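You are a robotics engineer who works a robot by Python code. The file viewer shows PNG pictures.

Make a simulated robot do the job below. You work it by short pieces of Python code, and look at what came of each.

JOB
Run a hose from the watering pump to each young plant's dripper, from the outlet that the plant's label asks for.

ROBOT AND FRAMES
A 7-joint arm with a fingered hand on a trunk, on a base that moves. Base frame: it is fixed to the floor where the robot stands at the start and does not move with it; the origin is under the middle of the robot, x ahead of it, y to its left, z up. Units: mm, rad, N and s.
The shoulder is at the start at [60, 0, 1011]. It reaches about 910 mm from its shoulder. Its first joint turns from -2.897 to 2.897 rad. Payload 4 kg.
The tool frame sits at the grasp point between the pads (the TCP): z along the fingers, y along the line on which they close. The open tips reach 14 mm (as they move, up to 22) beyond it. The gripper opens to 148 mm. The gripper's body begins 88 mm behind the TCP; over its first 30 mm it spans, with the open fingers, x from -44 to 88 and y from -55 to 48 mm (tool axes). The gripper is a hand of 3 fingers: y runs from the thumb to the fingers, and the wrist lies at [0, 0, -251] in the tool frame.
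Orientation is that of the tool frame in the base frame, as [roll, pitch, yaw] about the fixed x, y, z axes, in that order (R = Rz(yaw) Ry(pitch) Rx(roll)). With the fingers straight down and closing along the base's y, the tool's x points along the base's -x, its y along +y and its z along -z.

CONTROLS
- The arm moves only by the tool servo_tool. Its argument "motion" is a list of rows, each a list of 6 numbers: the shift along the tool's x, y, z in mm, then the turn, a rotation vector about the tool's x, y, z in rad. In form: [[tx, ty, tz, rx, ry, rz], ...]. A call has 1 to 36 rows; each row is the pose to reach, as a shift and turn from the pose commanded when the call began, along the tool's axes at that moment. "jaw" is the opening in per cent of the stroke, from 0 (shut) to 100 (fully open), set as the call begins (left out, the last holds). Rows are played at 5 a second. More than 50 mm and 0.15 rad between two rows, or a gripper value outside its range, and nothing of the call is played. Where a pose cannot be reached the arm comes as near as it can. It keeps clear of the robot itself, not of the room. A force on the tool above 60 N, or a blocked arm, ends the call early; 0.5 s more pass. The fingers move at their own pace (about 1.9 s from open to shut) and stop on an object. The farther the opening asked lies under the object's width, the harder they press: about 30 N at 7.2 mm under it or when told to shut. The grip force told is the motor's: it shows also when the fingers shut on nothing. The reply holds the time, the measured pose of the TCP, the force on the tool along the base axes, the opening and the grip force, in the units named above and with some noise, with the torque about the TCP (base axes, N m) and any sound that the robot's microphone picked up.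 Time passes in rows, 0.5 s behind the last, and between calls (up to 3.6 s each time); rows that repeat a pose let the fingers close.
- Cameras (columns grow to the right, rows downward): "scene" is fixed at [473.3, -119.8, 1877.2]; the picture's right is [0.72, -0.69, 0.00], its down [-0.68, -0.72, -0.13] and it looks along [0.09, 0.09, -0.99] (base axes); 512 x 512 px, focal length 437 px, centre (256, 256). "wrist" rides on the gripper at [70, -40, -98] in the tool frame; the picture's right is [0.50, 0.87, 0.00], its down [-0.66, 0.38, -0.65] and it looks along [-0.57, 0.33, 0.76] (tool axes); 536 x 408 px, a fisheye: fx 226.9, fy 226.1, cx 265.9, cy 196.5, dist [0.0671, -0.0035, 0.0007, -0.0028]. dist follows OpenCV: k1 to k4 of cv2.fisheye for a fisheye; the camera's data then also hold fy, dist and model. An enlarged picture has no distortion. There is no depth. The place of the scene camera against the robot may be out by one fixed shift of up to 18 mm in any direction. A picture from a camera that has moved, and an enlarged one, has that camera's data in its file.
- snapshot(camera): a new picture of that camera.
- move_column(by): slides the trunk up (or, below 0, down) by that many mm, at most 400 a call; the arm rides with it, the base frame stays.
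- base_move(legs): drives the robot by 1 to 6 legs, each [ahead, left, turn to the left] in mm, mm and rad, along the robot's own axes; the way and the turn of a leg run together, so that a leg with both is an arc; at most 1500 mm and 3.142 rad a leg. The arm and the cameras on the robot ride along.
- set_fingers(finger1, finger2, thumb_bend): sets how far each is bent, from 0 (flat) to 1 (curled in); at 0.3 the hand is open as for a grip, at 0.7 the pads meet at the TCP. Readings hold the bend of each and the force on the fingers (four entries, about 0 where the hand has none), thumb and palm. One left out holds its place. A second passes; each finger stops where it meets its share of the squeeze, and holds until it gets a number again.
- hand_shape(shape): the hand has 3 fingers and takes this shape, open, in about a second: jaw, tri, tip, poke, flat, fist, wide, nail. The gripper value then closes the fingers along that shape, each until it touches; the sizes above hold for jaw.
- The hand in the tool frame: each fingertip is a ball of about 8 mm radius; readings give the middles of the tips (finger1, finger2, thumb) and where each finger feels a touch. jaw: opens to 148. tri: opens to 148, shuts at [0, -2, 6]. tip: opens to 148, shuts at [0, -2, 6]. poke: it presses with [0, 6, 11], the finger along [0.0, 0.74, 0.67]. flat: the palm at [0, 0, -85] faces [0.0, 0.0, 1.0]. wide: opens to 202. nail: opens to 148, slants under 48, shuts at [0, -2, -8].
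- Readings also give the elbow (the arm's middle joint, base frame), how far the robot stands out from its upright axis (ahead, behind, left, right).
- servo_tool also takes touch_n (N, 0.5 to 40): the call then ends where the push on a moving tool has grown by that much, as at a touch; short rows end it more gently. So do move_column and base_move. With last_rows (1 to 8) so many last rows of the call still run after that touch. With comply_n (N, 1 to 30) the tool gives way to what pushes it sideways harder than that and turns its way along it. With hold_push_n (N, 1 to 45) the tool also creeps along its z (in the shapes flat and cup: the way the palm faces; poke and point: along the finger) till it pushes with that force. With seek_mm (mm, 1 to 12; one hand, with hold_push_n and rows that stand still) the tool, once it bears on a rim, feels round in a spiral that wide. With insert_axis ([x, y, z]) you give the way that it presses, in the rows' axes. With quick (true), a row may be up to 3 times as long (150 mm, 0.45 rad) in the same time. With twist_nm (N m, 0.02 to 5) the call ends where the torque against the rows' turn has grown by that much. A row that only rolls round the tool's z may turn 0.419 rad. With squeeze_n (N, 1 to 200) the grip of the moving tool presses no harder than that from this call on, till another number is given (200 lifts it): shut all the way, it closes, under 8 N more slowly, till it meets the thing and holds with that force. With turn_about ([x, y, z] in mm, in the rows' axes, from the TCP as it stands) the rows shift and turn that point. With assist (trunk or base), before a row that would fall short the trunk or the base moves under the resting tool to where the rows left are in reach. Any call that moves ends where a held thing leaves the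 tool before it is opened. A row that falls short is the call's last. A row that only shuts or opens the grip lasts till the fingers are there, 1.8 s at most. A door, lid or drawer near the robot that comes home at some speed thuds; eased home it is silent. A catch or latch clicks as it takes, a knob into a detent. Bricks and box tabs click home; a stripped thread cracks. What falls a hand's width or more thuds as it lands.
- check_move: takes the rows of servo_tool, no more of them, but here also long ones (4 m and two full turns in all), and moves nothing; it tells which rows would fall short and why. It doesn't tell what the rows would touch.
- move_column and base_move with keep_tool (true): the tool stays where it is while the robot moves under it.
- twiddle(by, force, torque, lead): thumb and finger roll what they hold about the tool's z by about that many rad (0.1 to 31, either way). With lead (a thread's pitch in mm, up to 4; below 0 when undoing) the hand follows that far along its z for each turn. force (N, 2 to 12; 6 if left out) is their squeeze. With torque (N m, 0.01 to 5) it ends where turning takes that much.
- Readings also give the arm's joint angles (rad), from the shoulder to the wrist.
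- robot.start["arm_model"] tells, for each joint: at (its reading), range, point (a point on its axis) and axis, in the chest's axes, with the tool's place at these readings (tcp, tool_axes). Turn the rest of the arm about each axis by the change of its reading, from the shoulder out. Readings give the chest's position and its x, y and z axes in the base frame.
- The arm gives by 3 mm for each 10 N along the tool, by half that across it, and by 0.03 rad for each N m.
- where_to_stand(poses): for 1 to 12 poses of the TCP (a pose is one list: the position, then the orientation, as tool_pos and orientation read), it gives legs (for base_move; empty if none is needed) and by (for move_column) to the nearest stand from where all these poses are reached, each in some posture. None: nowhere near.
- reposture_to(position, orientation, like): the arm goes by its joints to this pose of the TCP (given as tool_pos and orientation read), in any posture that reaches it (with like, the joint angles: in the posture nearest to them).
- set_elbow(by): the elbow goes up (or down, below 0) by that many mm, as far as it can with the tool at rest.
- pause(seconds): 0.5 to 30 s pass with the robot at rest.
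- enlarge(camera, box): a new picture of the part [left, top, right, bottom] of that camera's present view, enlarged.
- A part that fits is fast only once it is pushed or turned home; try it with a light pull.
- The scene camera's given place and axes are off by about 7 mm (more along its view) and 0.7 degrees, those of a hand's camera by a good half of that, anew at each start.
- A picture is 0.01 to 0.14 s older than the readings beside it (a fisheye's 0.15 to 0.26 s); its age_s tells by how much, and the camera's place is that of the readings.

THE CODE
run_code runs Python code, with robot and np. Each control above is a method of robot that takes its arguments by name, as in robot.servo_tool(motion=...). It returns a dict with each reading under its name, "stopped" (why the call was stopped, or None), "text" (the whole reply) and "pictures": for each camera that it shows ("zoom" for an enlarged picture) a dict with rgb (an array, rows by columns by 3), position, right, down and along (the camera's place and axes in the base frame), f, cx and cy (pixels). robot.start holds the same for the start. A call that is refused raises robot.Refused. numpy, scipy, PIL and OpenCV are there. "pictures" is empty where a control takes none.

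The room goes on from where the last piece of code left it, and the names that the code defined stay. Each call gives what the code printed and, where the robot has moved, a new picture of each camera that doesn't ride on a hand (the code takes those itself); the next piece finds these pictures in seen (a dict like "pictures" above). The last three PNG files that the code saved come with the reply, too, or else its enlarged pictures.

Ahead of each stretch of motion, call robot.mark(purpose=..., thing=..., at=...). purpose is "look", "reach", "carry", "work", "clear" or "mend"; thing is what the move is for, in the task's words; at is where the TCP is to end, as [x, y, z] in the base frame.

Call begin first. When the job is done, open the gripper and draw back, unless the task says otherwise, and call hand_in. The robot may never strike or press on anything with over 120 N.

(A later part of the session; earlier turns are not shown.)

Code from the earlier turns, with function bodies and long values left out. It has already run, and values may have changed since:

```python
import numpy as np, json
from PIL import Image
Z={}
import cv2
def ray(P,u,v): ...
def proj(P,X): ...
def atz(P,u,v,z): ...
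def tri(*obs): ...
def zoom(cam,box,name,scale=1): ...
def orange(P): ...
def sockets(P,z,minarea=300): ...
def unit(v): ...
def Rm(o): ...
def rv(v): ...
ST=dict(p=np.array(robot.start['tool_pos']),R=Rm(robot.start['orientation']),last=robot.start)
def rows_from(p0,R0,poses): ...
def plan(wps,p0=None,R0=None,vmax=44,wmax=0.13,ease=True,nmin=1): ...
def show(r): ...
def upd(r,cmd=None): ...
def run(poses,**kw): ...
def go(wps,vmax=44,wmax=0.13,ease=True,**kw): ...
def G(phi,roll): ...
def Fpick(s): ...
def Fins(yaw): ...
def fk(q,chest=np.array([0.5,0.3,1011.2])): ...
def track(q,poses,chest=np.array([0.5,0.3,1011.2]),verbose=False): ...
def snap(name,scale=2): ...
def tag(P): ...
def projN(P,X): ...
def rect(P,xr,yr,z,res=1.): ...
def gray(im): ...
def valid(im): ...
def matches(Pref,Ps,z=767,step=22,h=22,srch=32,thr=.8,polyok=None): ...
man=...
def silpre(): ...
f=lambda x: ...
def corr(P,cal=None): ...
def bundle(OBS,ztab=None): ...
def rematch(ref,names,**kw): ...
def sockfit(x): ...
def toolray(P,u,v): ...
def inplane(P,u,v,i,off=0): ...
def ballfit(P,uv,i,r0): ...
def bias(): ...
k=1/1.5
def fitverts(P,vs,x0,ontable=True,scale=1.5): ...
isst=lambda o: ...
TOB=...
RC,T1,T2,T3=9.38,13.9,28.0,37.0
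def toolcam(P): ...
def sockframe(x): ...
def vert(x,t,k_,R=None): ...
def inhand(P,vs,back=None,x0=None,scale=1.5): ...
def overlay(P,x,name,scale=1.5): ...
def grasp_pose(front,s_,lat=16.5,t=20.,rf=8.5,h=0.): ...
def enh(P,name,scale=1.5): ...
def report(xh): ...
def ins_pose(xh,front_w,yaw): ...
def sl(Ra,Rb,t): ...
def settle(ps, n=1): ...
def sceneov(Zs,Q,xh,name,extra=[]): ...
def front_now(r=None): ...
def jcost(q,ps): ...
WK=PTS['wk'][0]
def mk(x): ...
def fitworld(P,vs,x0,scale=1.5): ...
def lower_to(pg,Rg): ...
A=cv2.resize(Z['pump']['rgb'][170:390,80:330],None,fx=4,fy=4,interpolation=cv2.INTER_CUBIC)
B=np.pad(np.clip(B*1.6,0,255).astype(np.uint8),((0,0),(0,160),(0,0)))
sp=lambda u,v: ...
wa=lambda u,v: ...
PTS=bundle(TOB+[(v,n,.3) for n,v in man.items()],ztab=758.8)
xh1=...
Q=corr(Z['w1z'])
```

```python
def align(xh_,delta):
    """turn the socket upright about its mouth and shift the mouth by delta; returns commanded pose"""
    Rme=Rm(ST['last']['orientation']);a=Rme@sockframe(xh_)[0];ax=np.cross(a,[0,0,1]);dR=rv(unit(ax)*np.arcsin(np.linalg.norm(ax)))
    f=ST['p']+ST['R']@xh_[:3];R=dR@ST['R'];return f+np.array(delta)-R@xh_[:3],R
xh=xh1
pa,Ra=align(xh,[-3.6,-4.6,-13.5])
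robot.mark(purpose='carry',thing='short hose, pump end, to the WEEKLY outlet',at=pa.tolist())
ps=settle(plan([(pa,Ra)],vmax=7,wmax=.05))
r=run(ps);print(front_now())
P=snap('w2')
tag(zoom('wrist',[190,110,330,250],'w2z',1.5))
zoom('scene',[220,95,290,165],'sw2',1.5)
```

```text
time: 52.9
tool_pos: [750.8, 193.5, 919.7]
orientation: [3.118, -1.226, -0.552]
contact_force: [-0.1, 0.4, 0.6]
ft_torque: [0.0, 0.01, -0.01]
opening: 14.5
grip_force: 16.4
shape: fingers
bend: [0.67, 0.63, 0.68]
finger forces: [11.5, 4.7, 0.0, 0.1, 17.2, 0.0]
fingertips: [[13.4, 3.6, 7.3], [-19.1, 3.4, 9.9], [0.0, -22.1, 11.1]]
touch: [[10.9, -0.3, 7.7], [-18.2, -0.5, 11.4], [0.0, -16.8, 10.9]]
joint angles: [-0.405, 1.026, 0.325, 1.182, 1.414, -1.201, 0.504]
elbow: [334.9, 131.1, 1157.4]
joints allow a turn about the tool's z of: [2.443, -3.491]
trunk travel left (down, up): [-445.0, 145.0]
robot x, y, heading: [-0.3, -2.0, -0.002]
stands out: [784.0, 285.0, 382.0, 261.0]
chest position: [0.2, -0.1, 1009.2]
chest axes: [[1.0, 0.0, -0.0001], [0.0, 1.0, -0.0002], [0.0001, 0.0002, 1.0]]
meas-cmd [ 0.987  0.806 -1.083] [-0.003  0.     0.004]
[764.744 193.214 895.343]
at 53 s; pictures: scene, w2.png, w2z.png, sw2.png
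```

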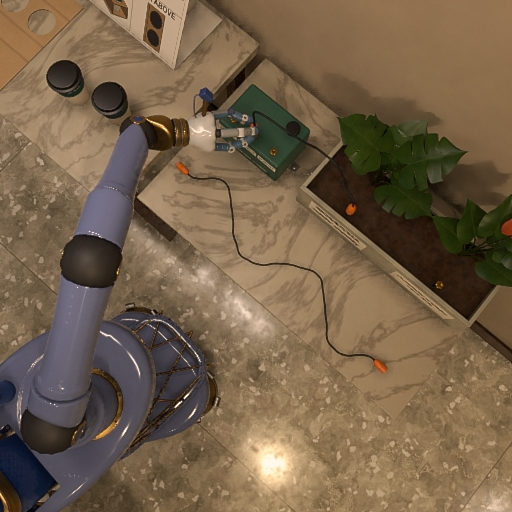

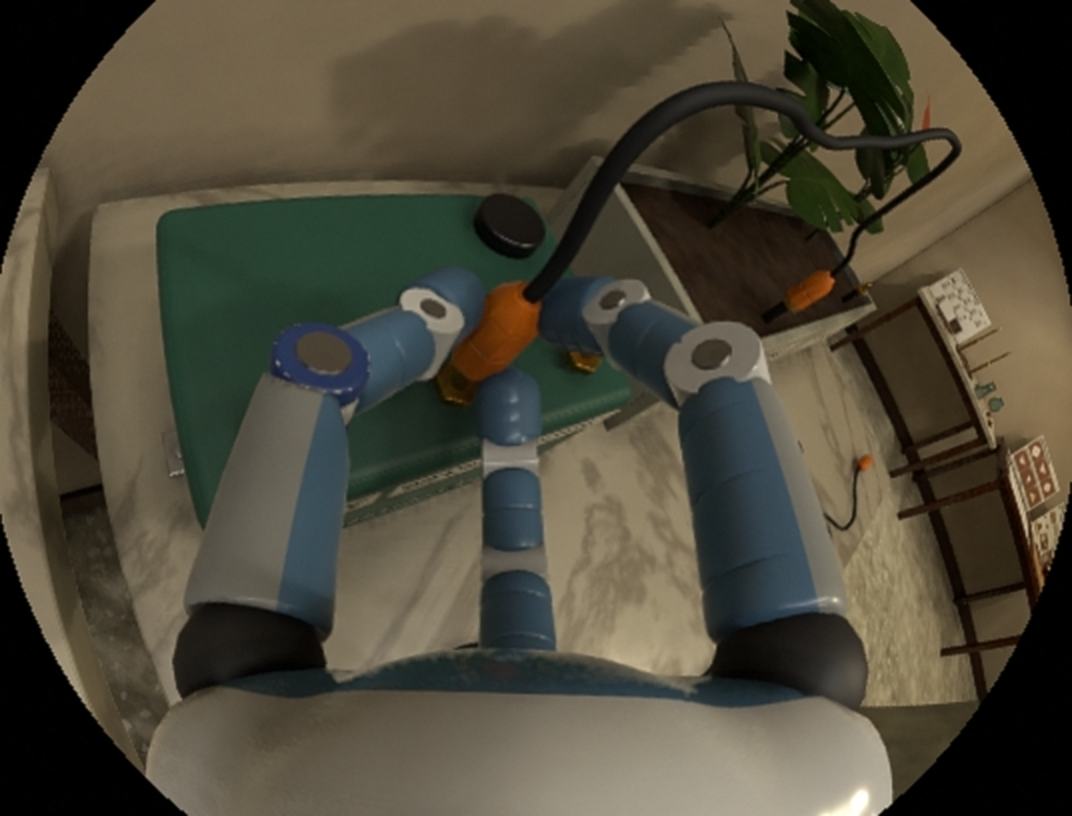

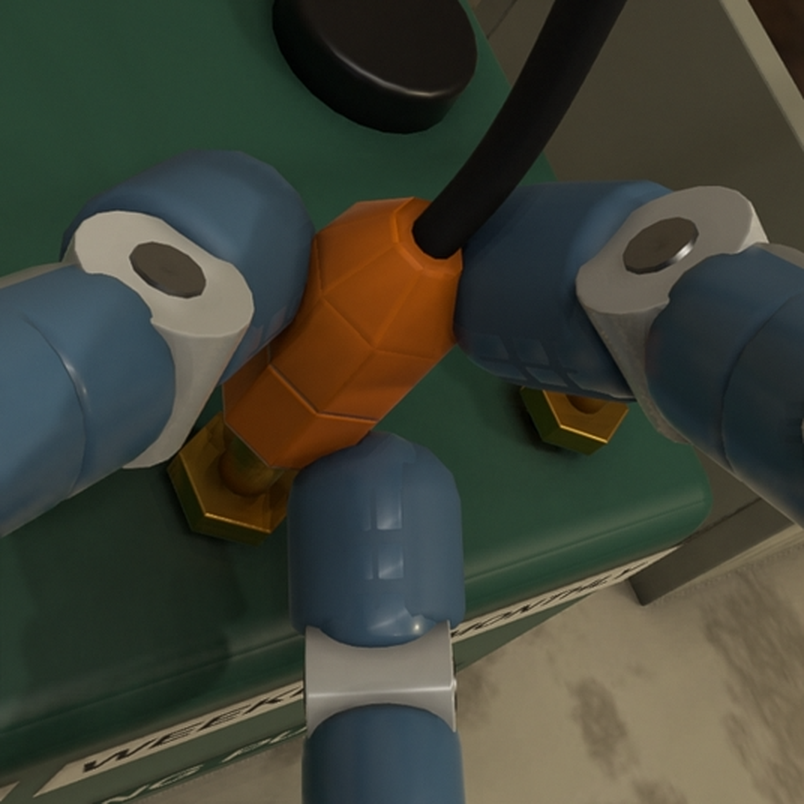

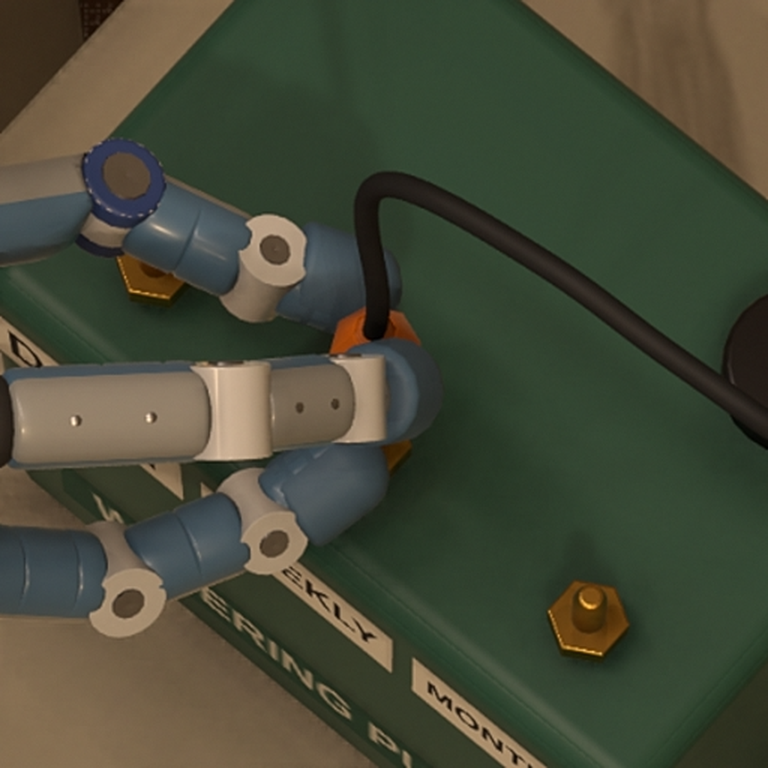

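```python
hz=PTS['wkhex'][0][2];Qa=corr(Z['w1a']);c0=atz(Qa,389*k,367*k,hz)
offs=[atz(Qa,u*k,v*k,hz)-c0 for u,v in[(233,338),(298,472),(452,503)]]
Q=corr(Z['w2z']);cs=[atz(Q,u*k,v*k,hz)-o for (u,v),o in zip([(183,456),(206,512),(268,533)],offs)];print(np.array(cs))
print('socket front',Q['pt']+Q['Rt']@xh[:3],Q['Rt']@sockframe(xh)[0])
print(sceneov(Z['sw2'],Q,xh,'ov',[PTS['wkhex'][0]+[0,0,895.3-877+37]]))
```

```text
[[764.287 192.237 877.092]
 [764.91  192.478 877.092]
 [764.448 193.096 877.092]]
socket front [764.797 193.568 895.817] [-0.001  0.004  1.   ]
(169, 172)
at 53 s; pictures: ov.png
```

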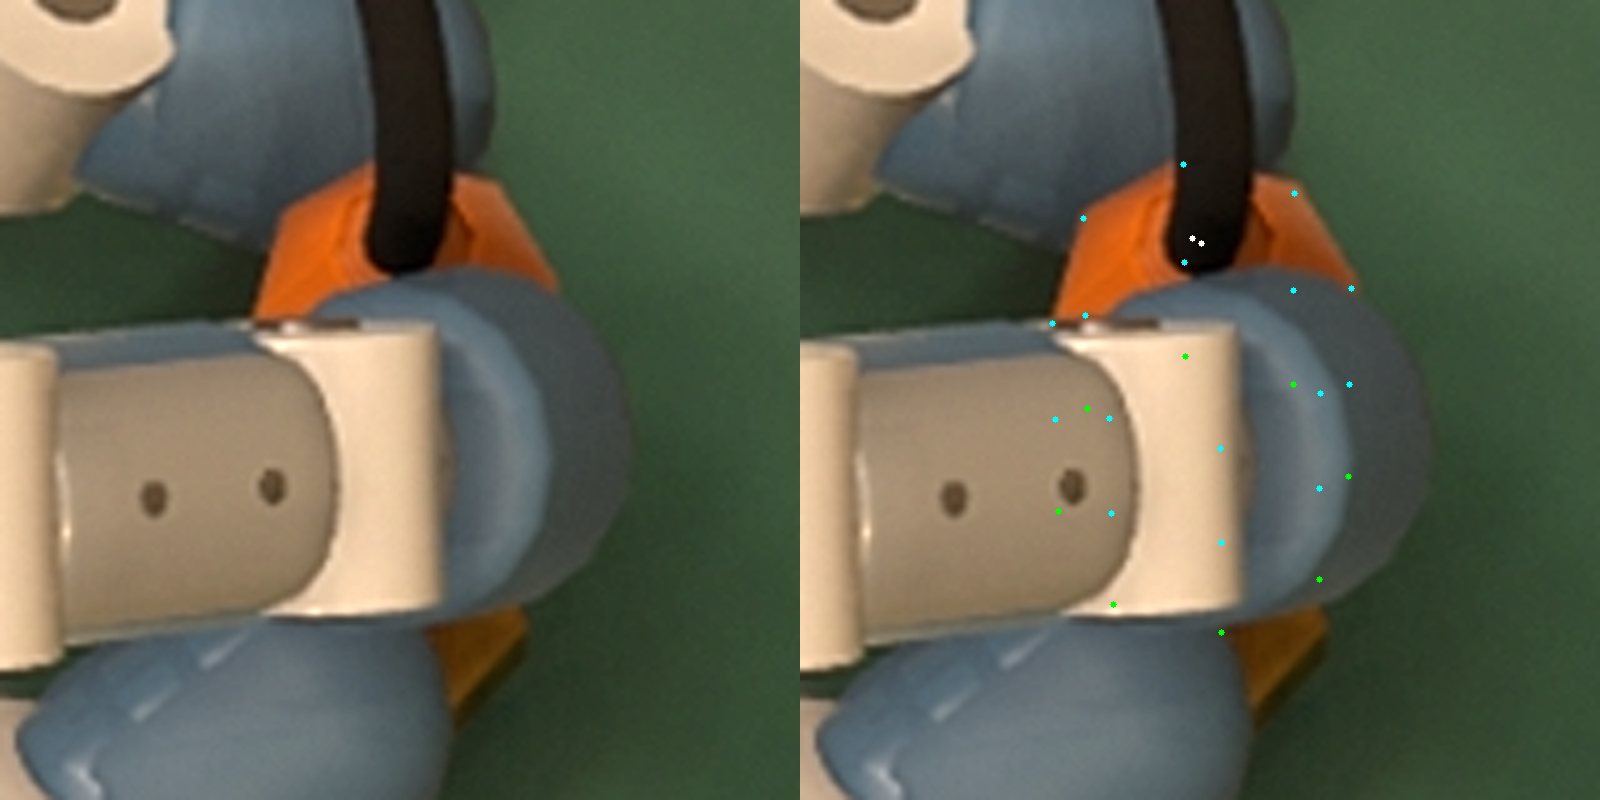

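```python
p0=ST['p'].copy();R0=ST['R'].copy();sh=np.array([-.2,-.7,0])
robot.mark(purpose='work',thing='push the socket onto the WEEKLY outlet',at=(np.array(ST['last']['tool_pos'])+[0,0,-19]).tolist())
r=run([(p0+sh-[0,0,d],R0) for d in(3,6,8.5,11,13)],touch_n=4.5);print(front_now())
if not r['stopped']:
    r=run([(p0+sh-[0,0,d],R0) for d in(15.5,18,20,22,24,25.5,27)],touch_n=16);print(front_now())
P=snap('w3')
tag(zoom('wrist',[190,110,330,250],'w3z',1.5))
```

```text
time: 54.3
tool_pos: [750.9, 193.7, 915.8]
orientation: [3.123, -1.227, -0.557]
contact_force: [0.4, 0.0, 2.1]
ft_torque: [0.0, -0.04, 0.02]
opening: 14.6
grip_force: 17.2
shape: fingers
bend: [0.66, 0.63, 0.68]
finger forces: [11.0, 5.3, 0.0, 0.0, 17.7, 0.0]
fingertips: [[13.7, 3.6, 7.4], [-19.1, 3.4, 9.9], [0.0, -22.1, 11.1]]
touch: [[11.1, 0.0, 7.9], [-17.8, -0.5, 12.1], [-0.2, -17.0, 11.3]]
joint angles: [-0.405, 1.033, 0.321, 1.185, 1.408, -1.197, 0.518]
elbow: [336.6, 133.6, 1154.1]
joints allow a turn about the tool's z of: [2.443, -3.491]
trunk travel left (down, up): [-445.0, 145.0]
robot x, y, heading: [-0.3, -2.0, -0.002]
stands out: [784.0, 285.0, 382.0, 261.0]
chest position: [0.1, -0.2, 1009.2]
chest axes: [[1.0, 0.0, 0.0], [0.0, 1.0, -0.0001], [0.0, 0.0001, 1.0]]
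stopped in row 4: the force on the tool changed by as much as was asked; the commanded pose now lies on the row's line, as far along as the tool got
meas-cmd [0. 0. 0.] [0. 0. 0.]
[764.886 193.432 891.467]
at 54 s; pictures: scene, w3.png, w3z.png
```

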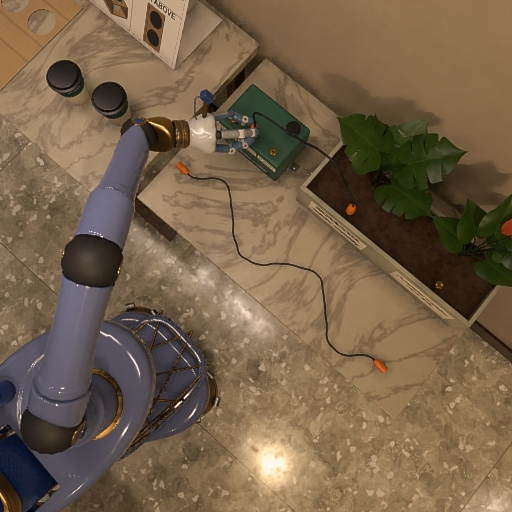

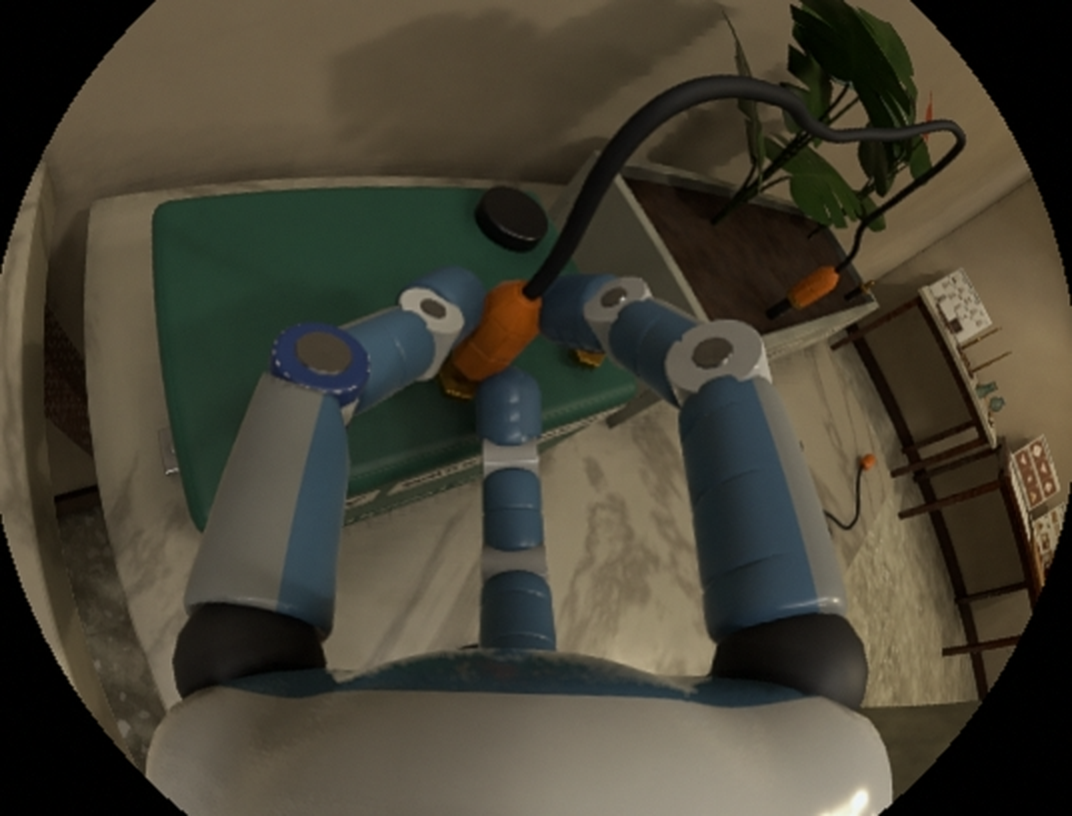

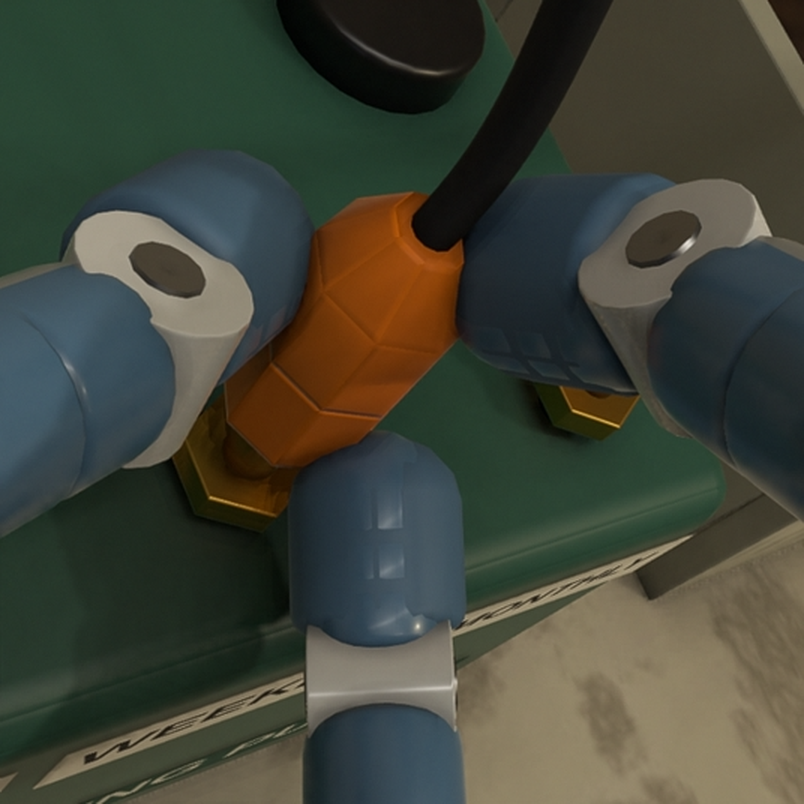

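```python
tag(zoom('wrist',[208,170,258,220],'w3a',1.5))
Q=corr(Z['w3z']);cs=[atz(Q,u*k,v*k,hz)-o for (u,v),o in zip([(188,446),(211,498),(274,517)],offs)];print(np.array(cs))
for (u,v),k_ in(((228,421),1),((275,468),0)):
    o=Q['Rt']@(vert(xh,0,k_)-xh[:3]);print(atz(Q,u*k,v*k,hz+12.4)-o)
```

```text
[[763.473 192.409 877.092]
 [764.83  192.54  877.092]
 [764.752 193.117 877.092]]
[765.544 191.489 889.529]
[765.077 191.147 889.532]
at 54 s; pictures: w3a.png
```

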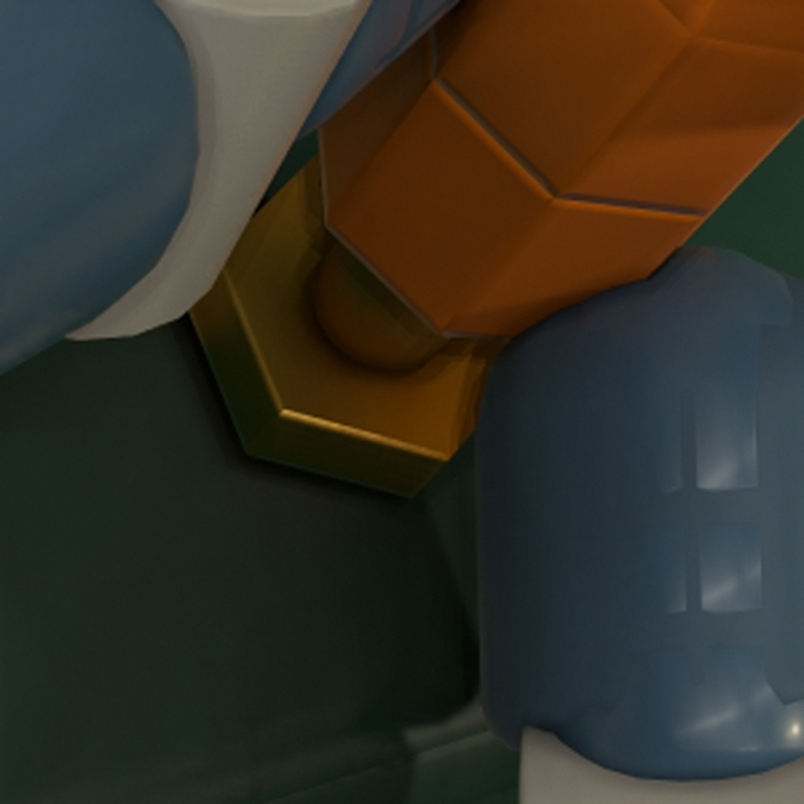

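```python
Q=corr(Z['w3a'])
for uv,o in zip([(283,411),(446,458)],offs[1:]):print('hex',atz(Q,uv[0]*k,uv[1]*k,hz)-o)
for (u,v),k_ in(((328,229),1),((443,334),0)):
    o=Q['Rt']@(vert(xh,0,k_)-xh[:3]);print('sock',atz(Q,u*k,v*k,hz+12.4)-o,atz(Q,u*k,v*k,hz+14.4)-o)
for (u,v),k_ in(((437,80),1),((555,197),0),((703,214),-1)):
    o=Q['Rt']@(vert(xh,T1,k_)-xh[:3]);print('seam',atz(Q,u*k,v*k,hz+12.4+o[2])-o)
zoom('scene',[220,95,290,165],'sw3',1.5)
xc=xh.copy();fw=np.r_[PTS['wkhex'][0][:2],hz+12.4];xc[:3]=Q['Rt'].T@(fw-Q['pt'])
print(sceneov(Z['sw3'],Q,xc,'ov',[PTS['wkhex'][0]+o for o in offs]+[PTS['wkhex'][0]-o for o in offs]))
```

```text
hex [764.996 192.667 877.092]
hex [764.85  192.822 877.092]
sock [765.282 191.574 889.529] [764.376 192.588 891.529]
sock [765.376 191.1   889.532] [764.572 192.184 891.532]
seam [765.668 191.316 889.492]
seam [765.657 191.163 889.492]
seam [765.829 190.979 889.492]
(167, 179)
at 54 s; pictures: sw3.png, ov.png
```

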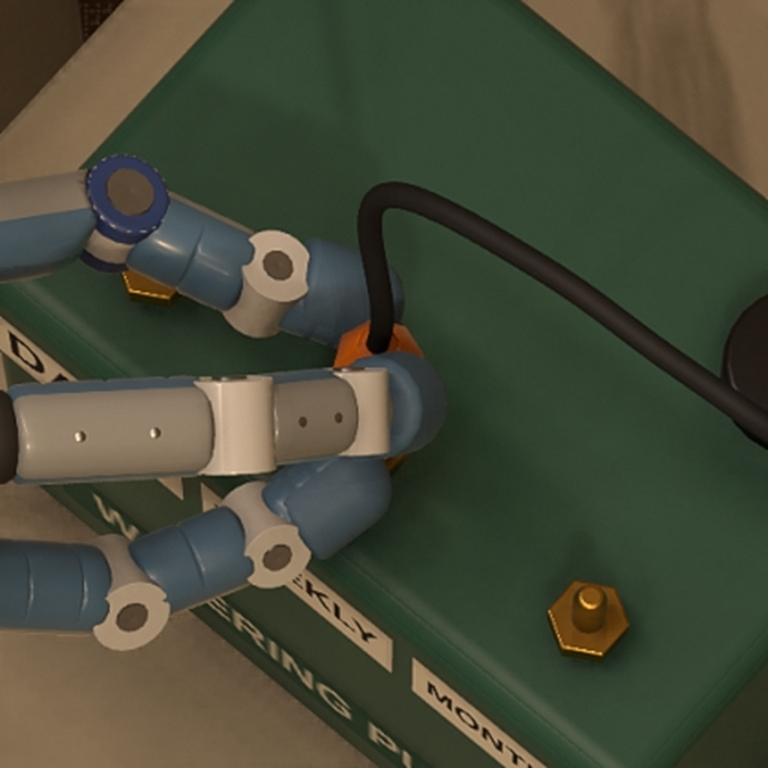

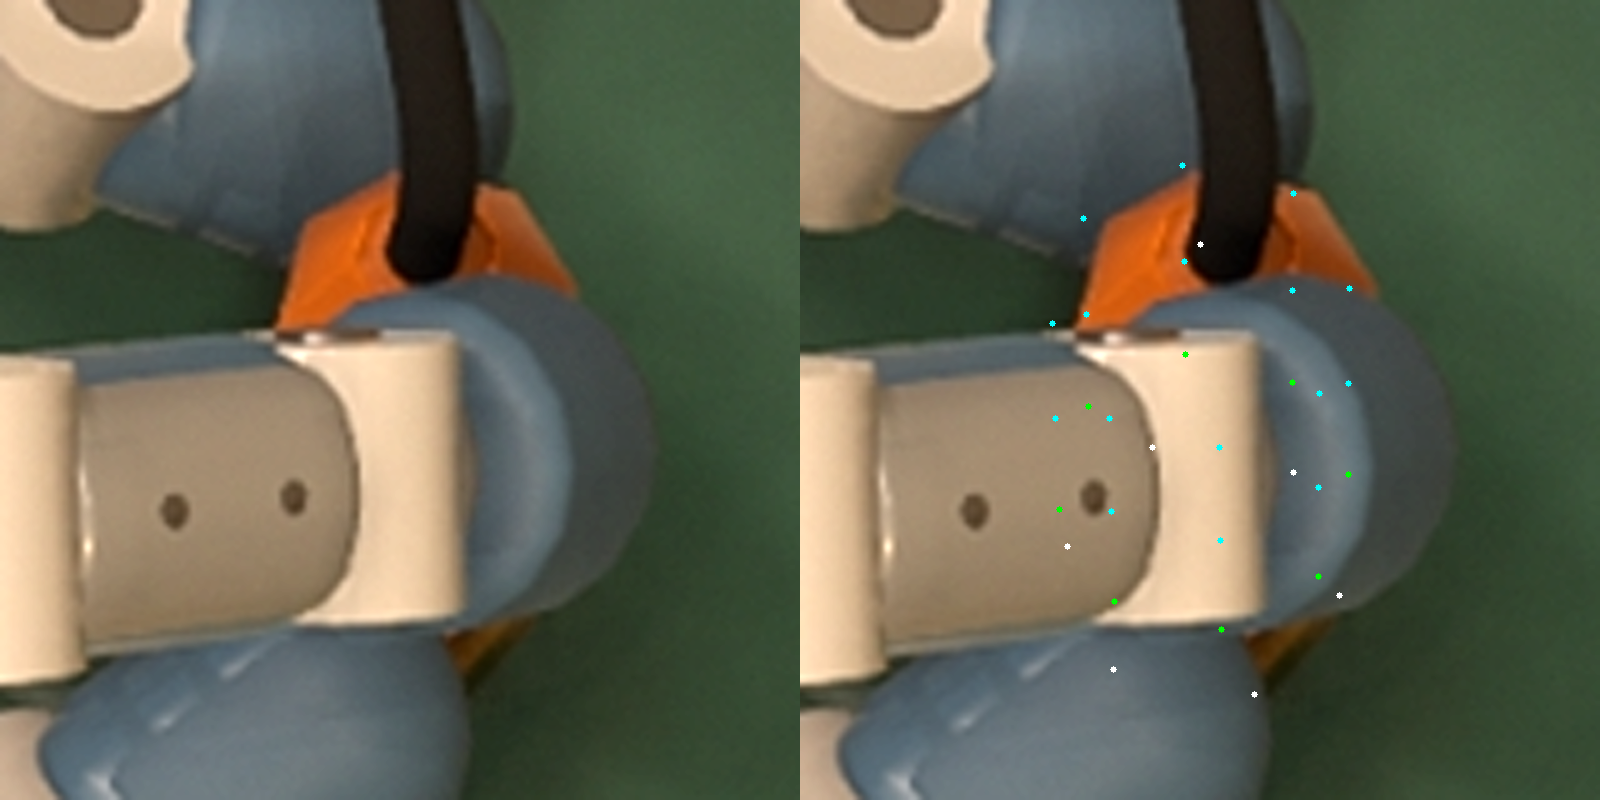

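```python
ST['R']=R0.copy()
p0=ST['p'].copy();sh=np.array([-.9,1.7,0])
r=run([(p0+sh*.5+[0,0,1.2],R0),(p0+sh+[0,0,.8],R0)]+[(p0+sh-[0,0,d],R0) for d in(.5,2,3.5,5.5,7.5)],touch_n=4);print(front_now())
P=snap('w4')
tag(zoom('wrist',[208,170,258,220],'w4a',1.5))
zoom('scene',[220,95,290,165],'sw4',1.5)
```

```text
time: 56.3
tool_pos: [749.1, 194.9, 909.7]
orientation: [3.118, -1.227, -0.553]
contact_force: [0.3, 1.2, -2.7]
ft_torque: [0.0, 0.01, 0.0]
opening: 14.4
grip_force: 15.9
shape: fingers
bend: [0.66, 0.63, 0.68]
finger forces: [10.5, 4.7, 0.1, 0.0, 17.2, 0.0]
fingertips: [[12.9, 3.6, 5.8], [-20.1, 4.5, 9.7], [0.0, -22.1, 11.1]]
touch: [[10.9, 0.6, 8.5], [-17.8, -1.8, 11.8], [-0.1, -17.0, 11.4]]
joint angles: [-0.408, 1.04, 0.321, 1.187, 1.407, -1.199, 0.525]
elbow: [336.7, 134.9, 1149.6]
joints allow a turn about the tool's z of: [2.443, -3.491]
trunk travel left (down, up): [-445.0, 145.0]
robot x, y, heading: [-0.3, -2.0, -0.002]
stands out: [783.0, 285.0, 383.0, 261.0]
chest position: [0.4, -0.1, 1009.1]
chest axes: [[1.0, 0.0, -0.0004], [0.0, 1.0, -0.0002], [0.0004, 0.0002, 1.0]]
stopped in row 7: the force on the tool changed by as much as was asked; the commanded pose now lies on the row's line, as far along as the tool got
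meas-cmd [0. 0. 0.] [0. 0. 0.]
[763.065 194.587 885.355]
at 56 s; pictures: scene, w4.png, w4a.png, sw4.png
```

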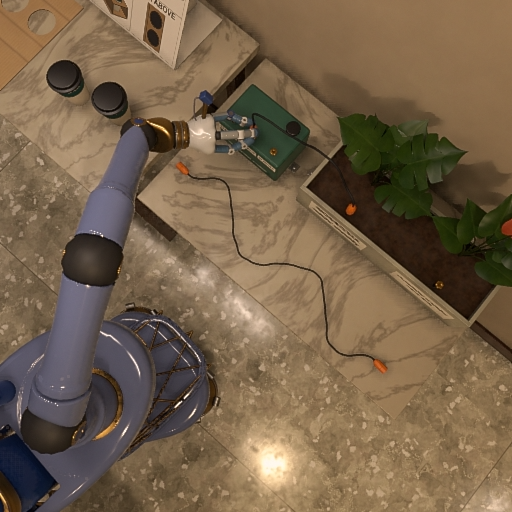

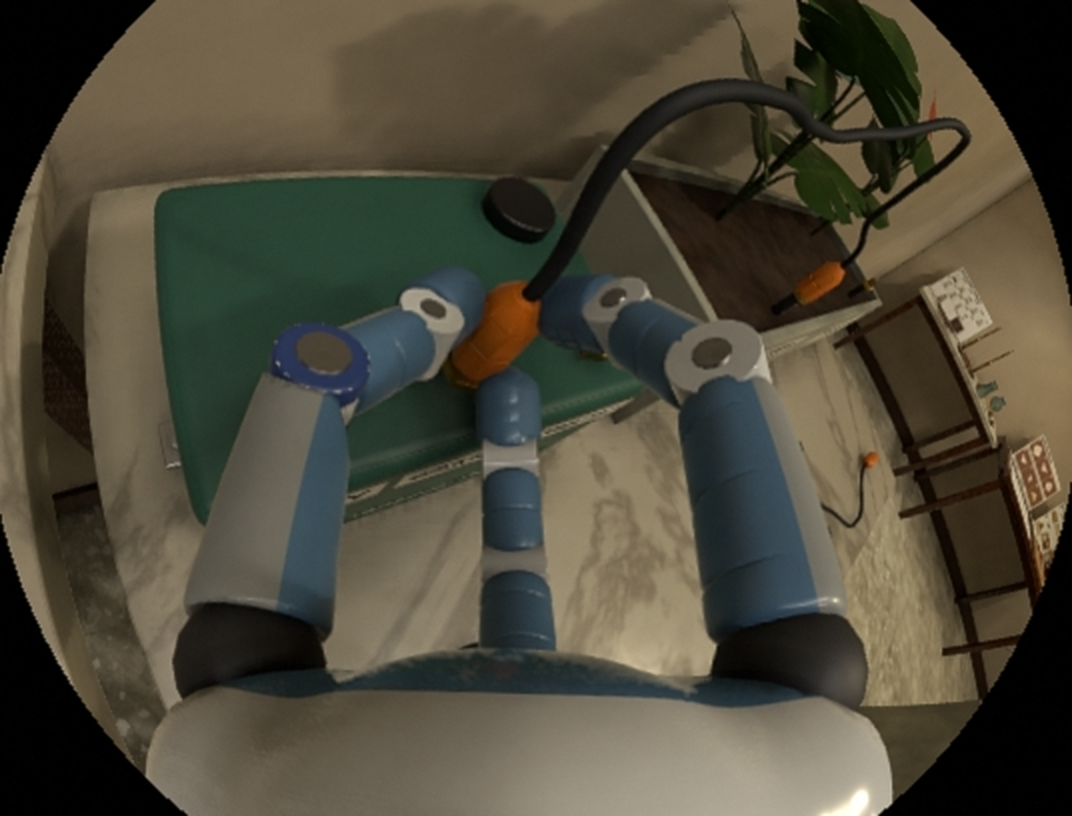

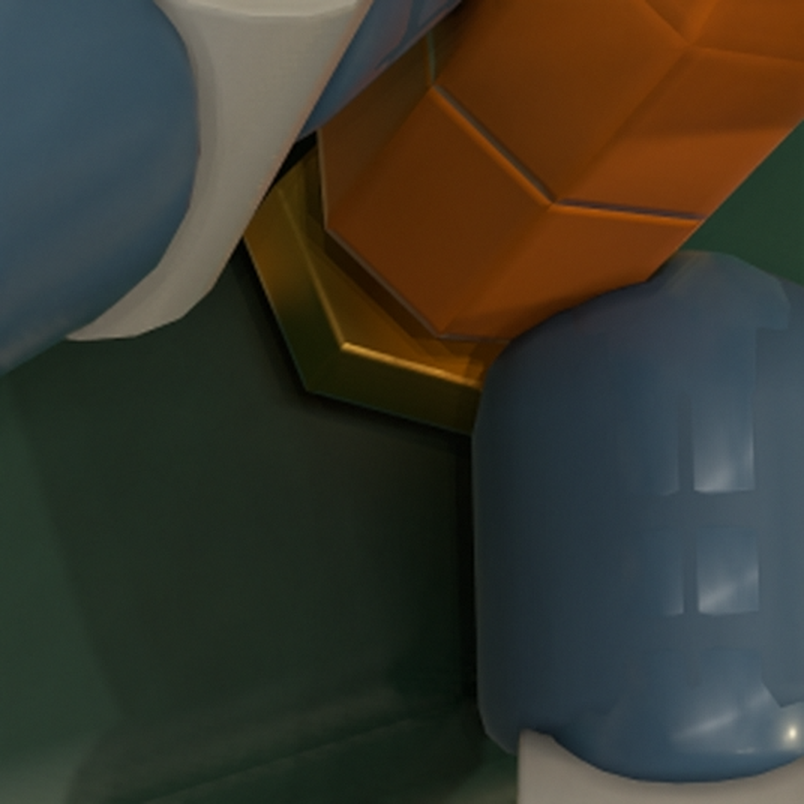

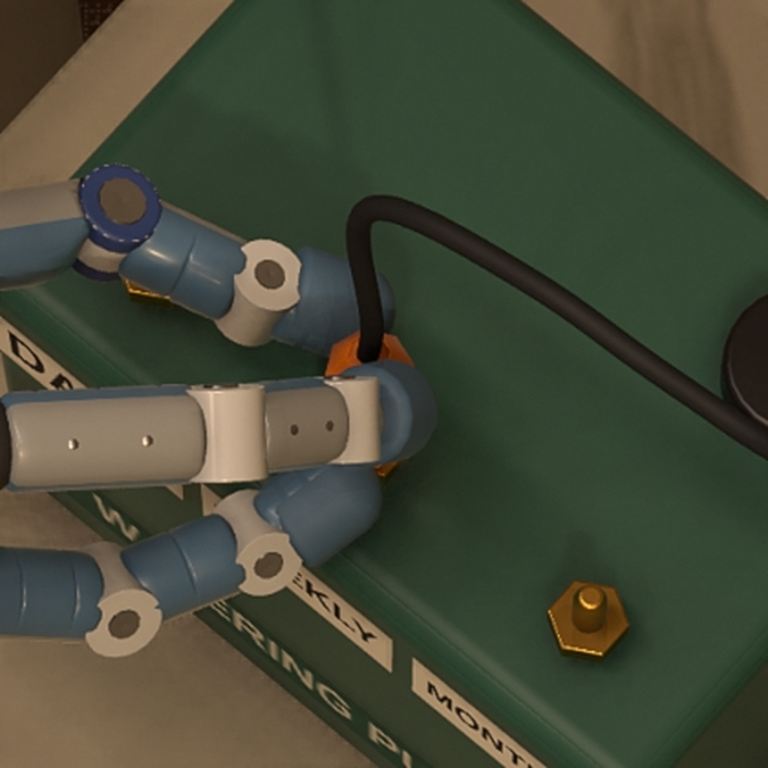

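```python
ST['R']=R0.copy();p0=ST['p'].copy()
r=run([(p0-[0,0,d],R0) for d in(2.5,5,7.5,9.5,11.5,13,14.5,16)],touch_n=19);print(front_now())
P=snap('w5')
tag(zoom('wrist',[190,110,330,250],'w5z',1.5))
```

```text
time: 58.2
tool_pos: [748.0, 196.4, 900.9]
orientation: [-3.141, -1.238, -0.576]
contact_force: [-0.3, 1.6, 14.3]
ft_torque: [0.02, -0.18, -0.01]
opening: 14.7
grip_force: 19.8
shape: fingers
bend: [0.65, 0.65, 0.68]
finger forces: [11.6, 10.0, 0.2, 0.0, 18.4, 0.0]
fingertips: [[16.7, 2.2, 7.7], [-15.7, 4.5, 7.8], [-0.2, -22.5, 11.9]]
touch: [[13.4, -1.7, 9.4], [-16.2, 0.9, 14.5], [0.6, -18.3, 11.4]]
joint angles: [-0.415, 1.063, 0.312, 1.18, 1.389, -1.203, 0.555]
elbow: [341.0, 137.0, 1145.0]
joints allow a turn about the tool's z of: [2.443, -3.491]
trunk travel left (down, up): [-445.0, 145.0]
robot x, y, heading: [-0.3, -2.0, -0.002]
stands out: [783.0, 285.0, 385.0, 261.0]
chest position: [-2.2, -1.2, 1009.5]
chest axes: [[1.0, 0.0002, 0.0012], [-0.0002, 1.0, 0.0], [-0.0012, 0.0, 1.0]]
meas-cmd [-1.1  1.5  7.2] [-0.003 -0.014  0.002]
[762.294 196.106 876.747]
at 58 s; pictures: scene, w5.png, w5z.png
```

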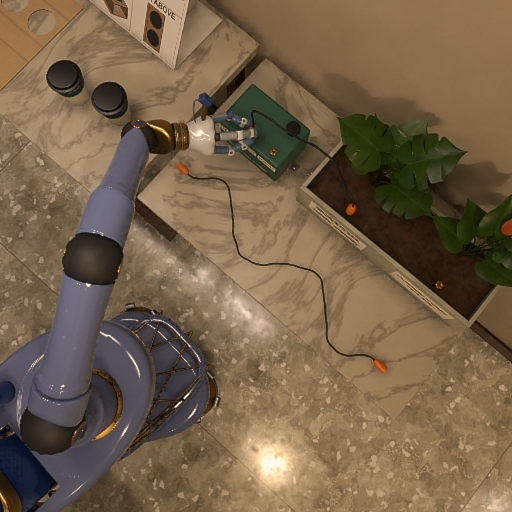

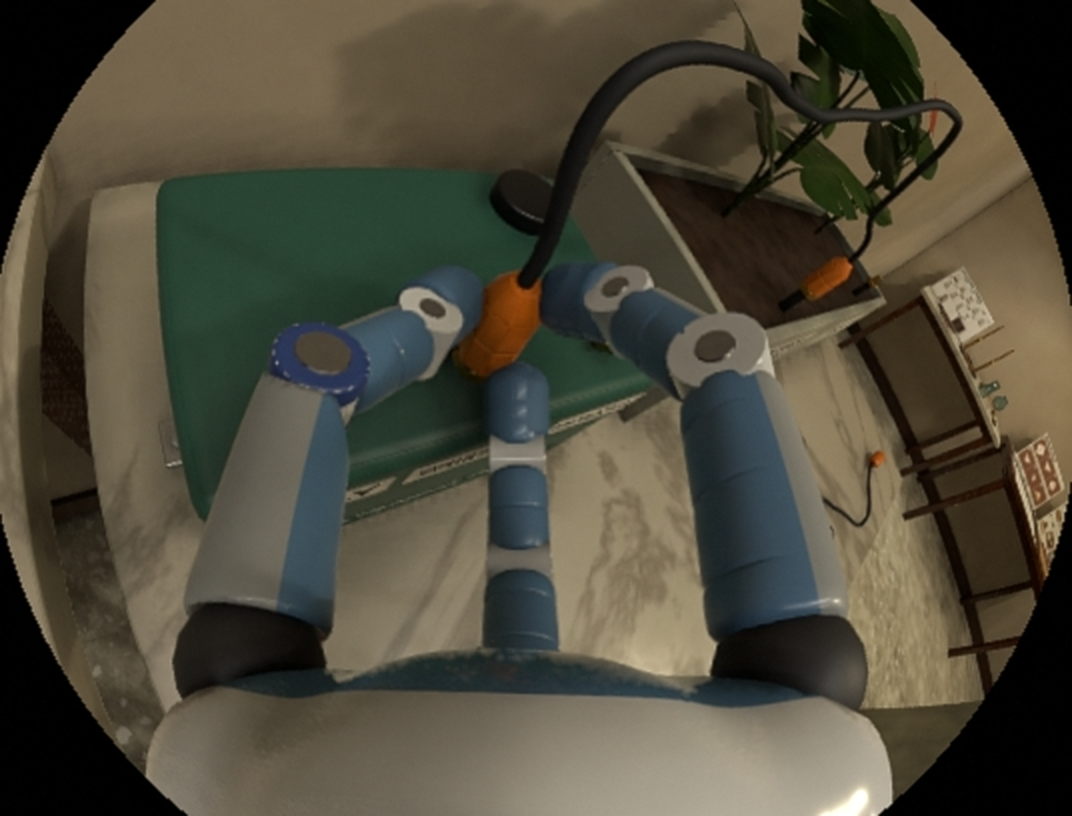

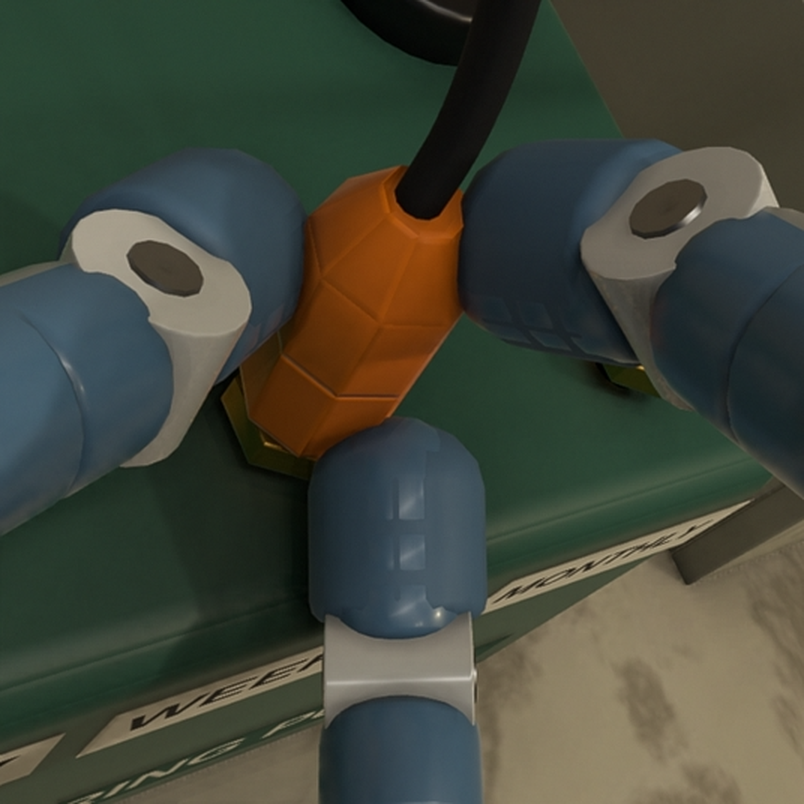

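```python
xh5=inhand(Z['w5z'],[{1:(248,419),0:(300,458)},{1:(281,356),0:(335,398),-1:(400,397)},{2:(310,216),1:(323,283),0:(380,323),-1:(447,325)}],back=(425,198))
report(xh5)
Q=corr(Z['w5z']);print('front',Q['pt']+Q['Rt']@xh5[:3],Q['Rt']@sockframe(xh5)[0]); print('tool y',Q['Rt'][:,1],'z',Q['Rt'][:,2])
l=ST['last'];print([np.array(l['tool_pos'])+Rm(l['orientation'])@np.array(t) for t in l['fingertips']])
tag(zoom('wrist',[212,165,262,215],'w5a',1.5))
zoom('scene',[220,95,290,165],'sw5',1.5)
```

```text
front [-16.249  -6.011  19.848] back dir [ 0.934 -0.102 -0.343] angles deg [ -6.22  -20.051  -0.163] rms 1.0648644180301783 sd [0.823 0.317 1.019 0.008 0.012 0.017]
tip in socket frame [34.098 11.733 -0.486] 11.742922422447306
tip in socket frame [  3.573  10.509 -11.521] 15.59376100215226
tip in socket frame [ 19.39  -14.653  -1.383] 14.717978643257897
front [762.746 194.045 879.228] [0.04  0.096 0.995]
tool y [-0.544 -0.839  0.   ] z [ 0.793 -0.514 -0.327]
[array([757.484, 187.623, 914.168]), array([747.435, 191.407, 883.512]), array([769.626, 209.192, 896.828])]
at 58 s; pictures: w5a.png, sw5.png
```

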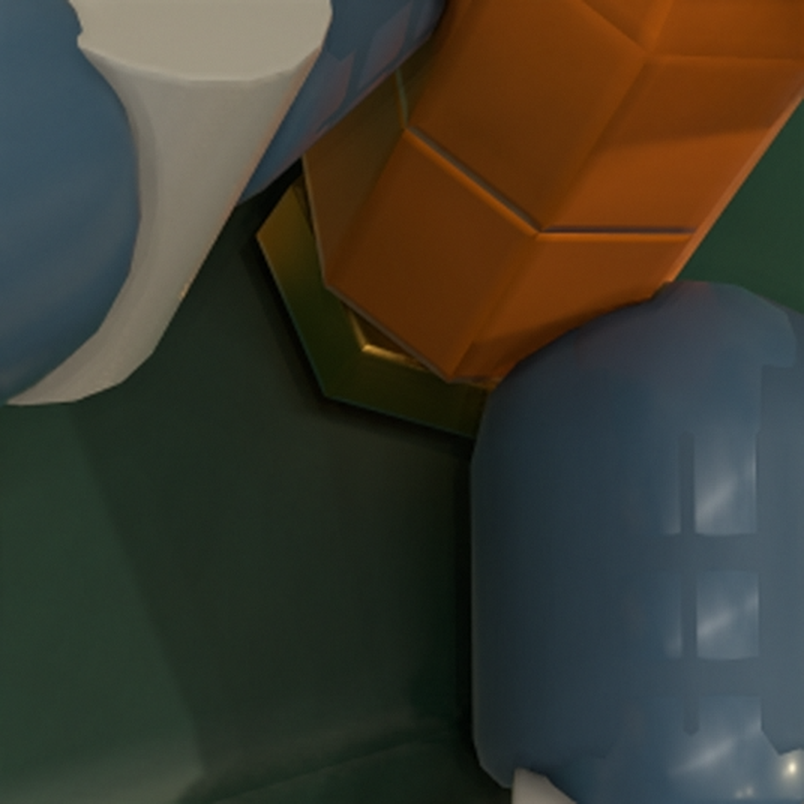

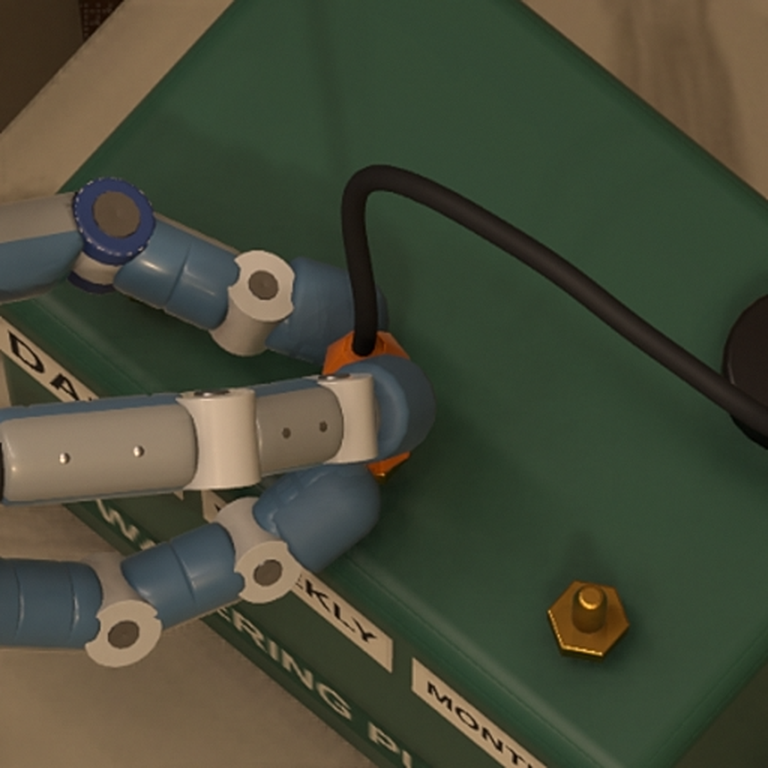

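```python
p0=ST['p'].copy();R0=ST['R'].copy();a=unit([.04,.096,.995]);ax=unit(np.cross(a,[0,0,1]));f=p0+R0@xh5[:3]
poses=[]
for t,d in((.35,0),(.7,.8),(1,1.8),(1,3),(1,4)):
    R=rv(ax*.085*t)@R0;poses.append((f+np.array([0,-.8,0])*t-[0,0,d]-R@xh5[:3],R))
r=run(poses,touch_n=8)
P=snap('w6')
tag(zoom('wrist',[190,110,330,250],'w6z',1.5))
tag(zoom('wrist',[212,165,262,215],'w6a',1.5))
```

```text
time: 59.6
tool_pos: [748.2, 194.2, 898.2]
orientation: [-2.888, -1.214, -0.814]
contact_force: [-0.5, 3.7, 18.7]
ft_torque: [0.04, -0.19, 0.04]
opening: 14.8
grip_force: 22.8
shape: fingers
bend: [0.65, 0.66, 0.68]
finger forces: [10.5, 15.7, 0.0, 0.1, 20.0, 0.0]
fingertips: [[18.3, 0.4, 6.9], [-12.5, 5.3, 6.8], [0.1, -24.3, 12.0]]
touch: [[14.2, -4.5, 7.7], [-15.0, 1.9, 14.7], [1.5, -18.5, 10.9]]
joint angles: [-0.398, 1.04, 0.319, 1.227, 1.372, -1.171, 0.661]
elbow: [335.9, 131.4, 1151.2]
joints allow a turn about the tool's z of: [2.443, -3.665]
trunk travel left (down, up): [-445.0, 145.0]
robot x, y, heading: [-0.3, -2.0, -0.002]
stands out: [783.0, 285.0, 377.0, 261.0]
chest position: [-2.4, -1.1, 1009.5]
chest axes: [[1.0, 0.0002, 0.0015], [-0.0002, 1.0, -0.0001], [-0.0015, 0.0001, 1.0]]
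heard: snap
meas-cmd [-0.185  1.817  8.869] [-0.001 -0.018  0.001]
at 60 s; pictures: scene, w6.png, w6z.png, w6a.png
```

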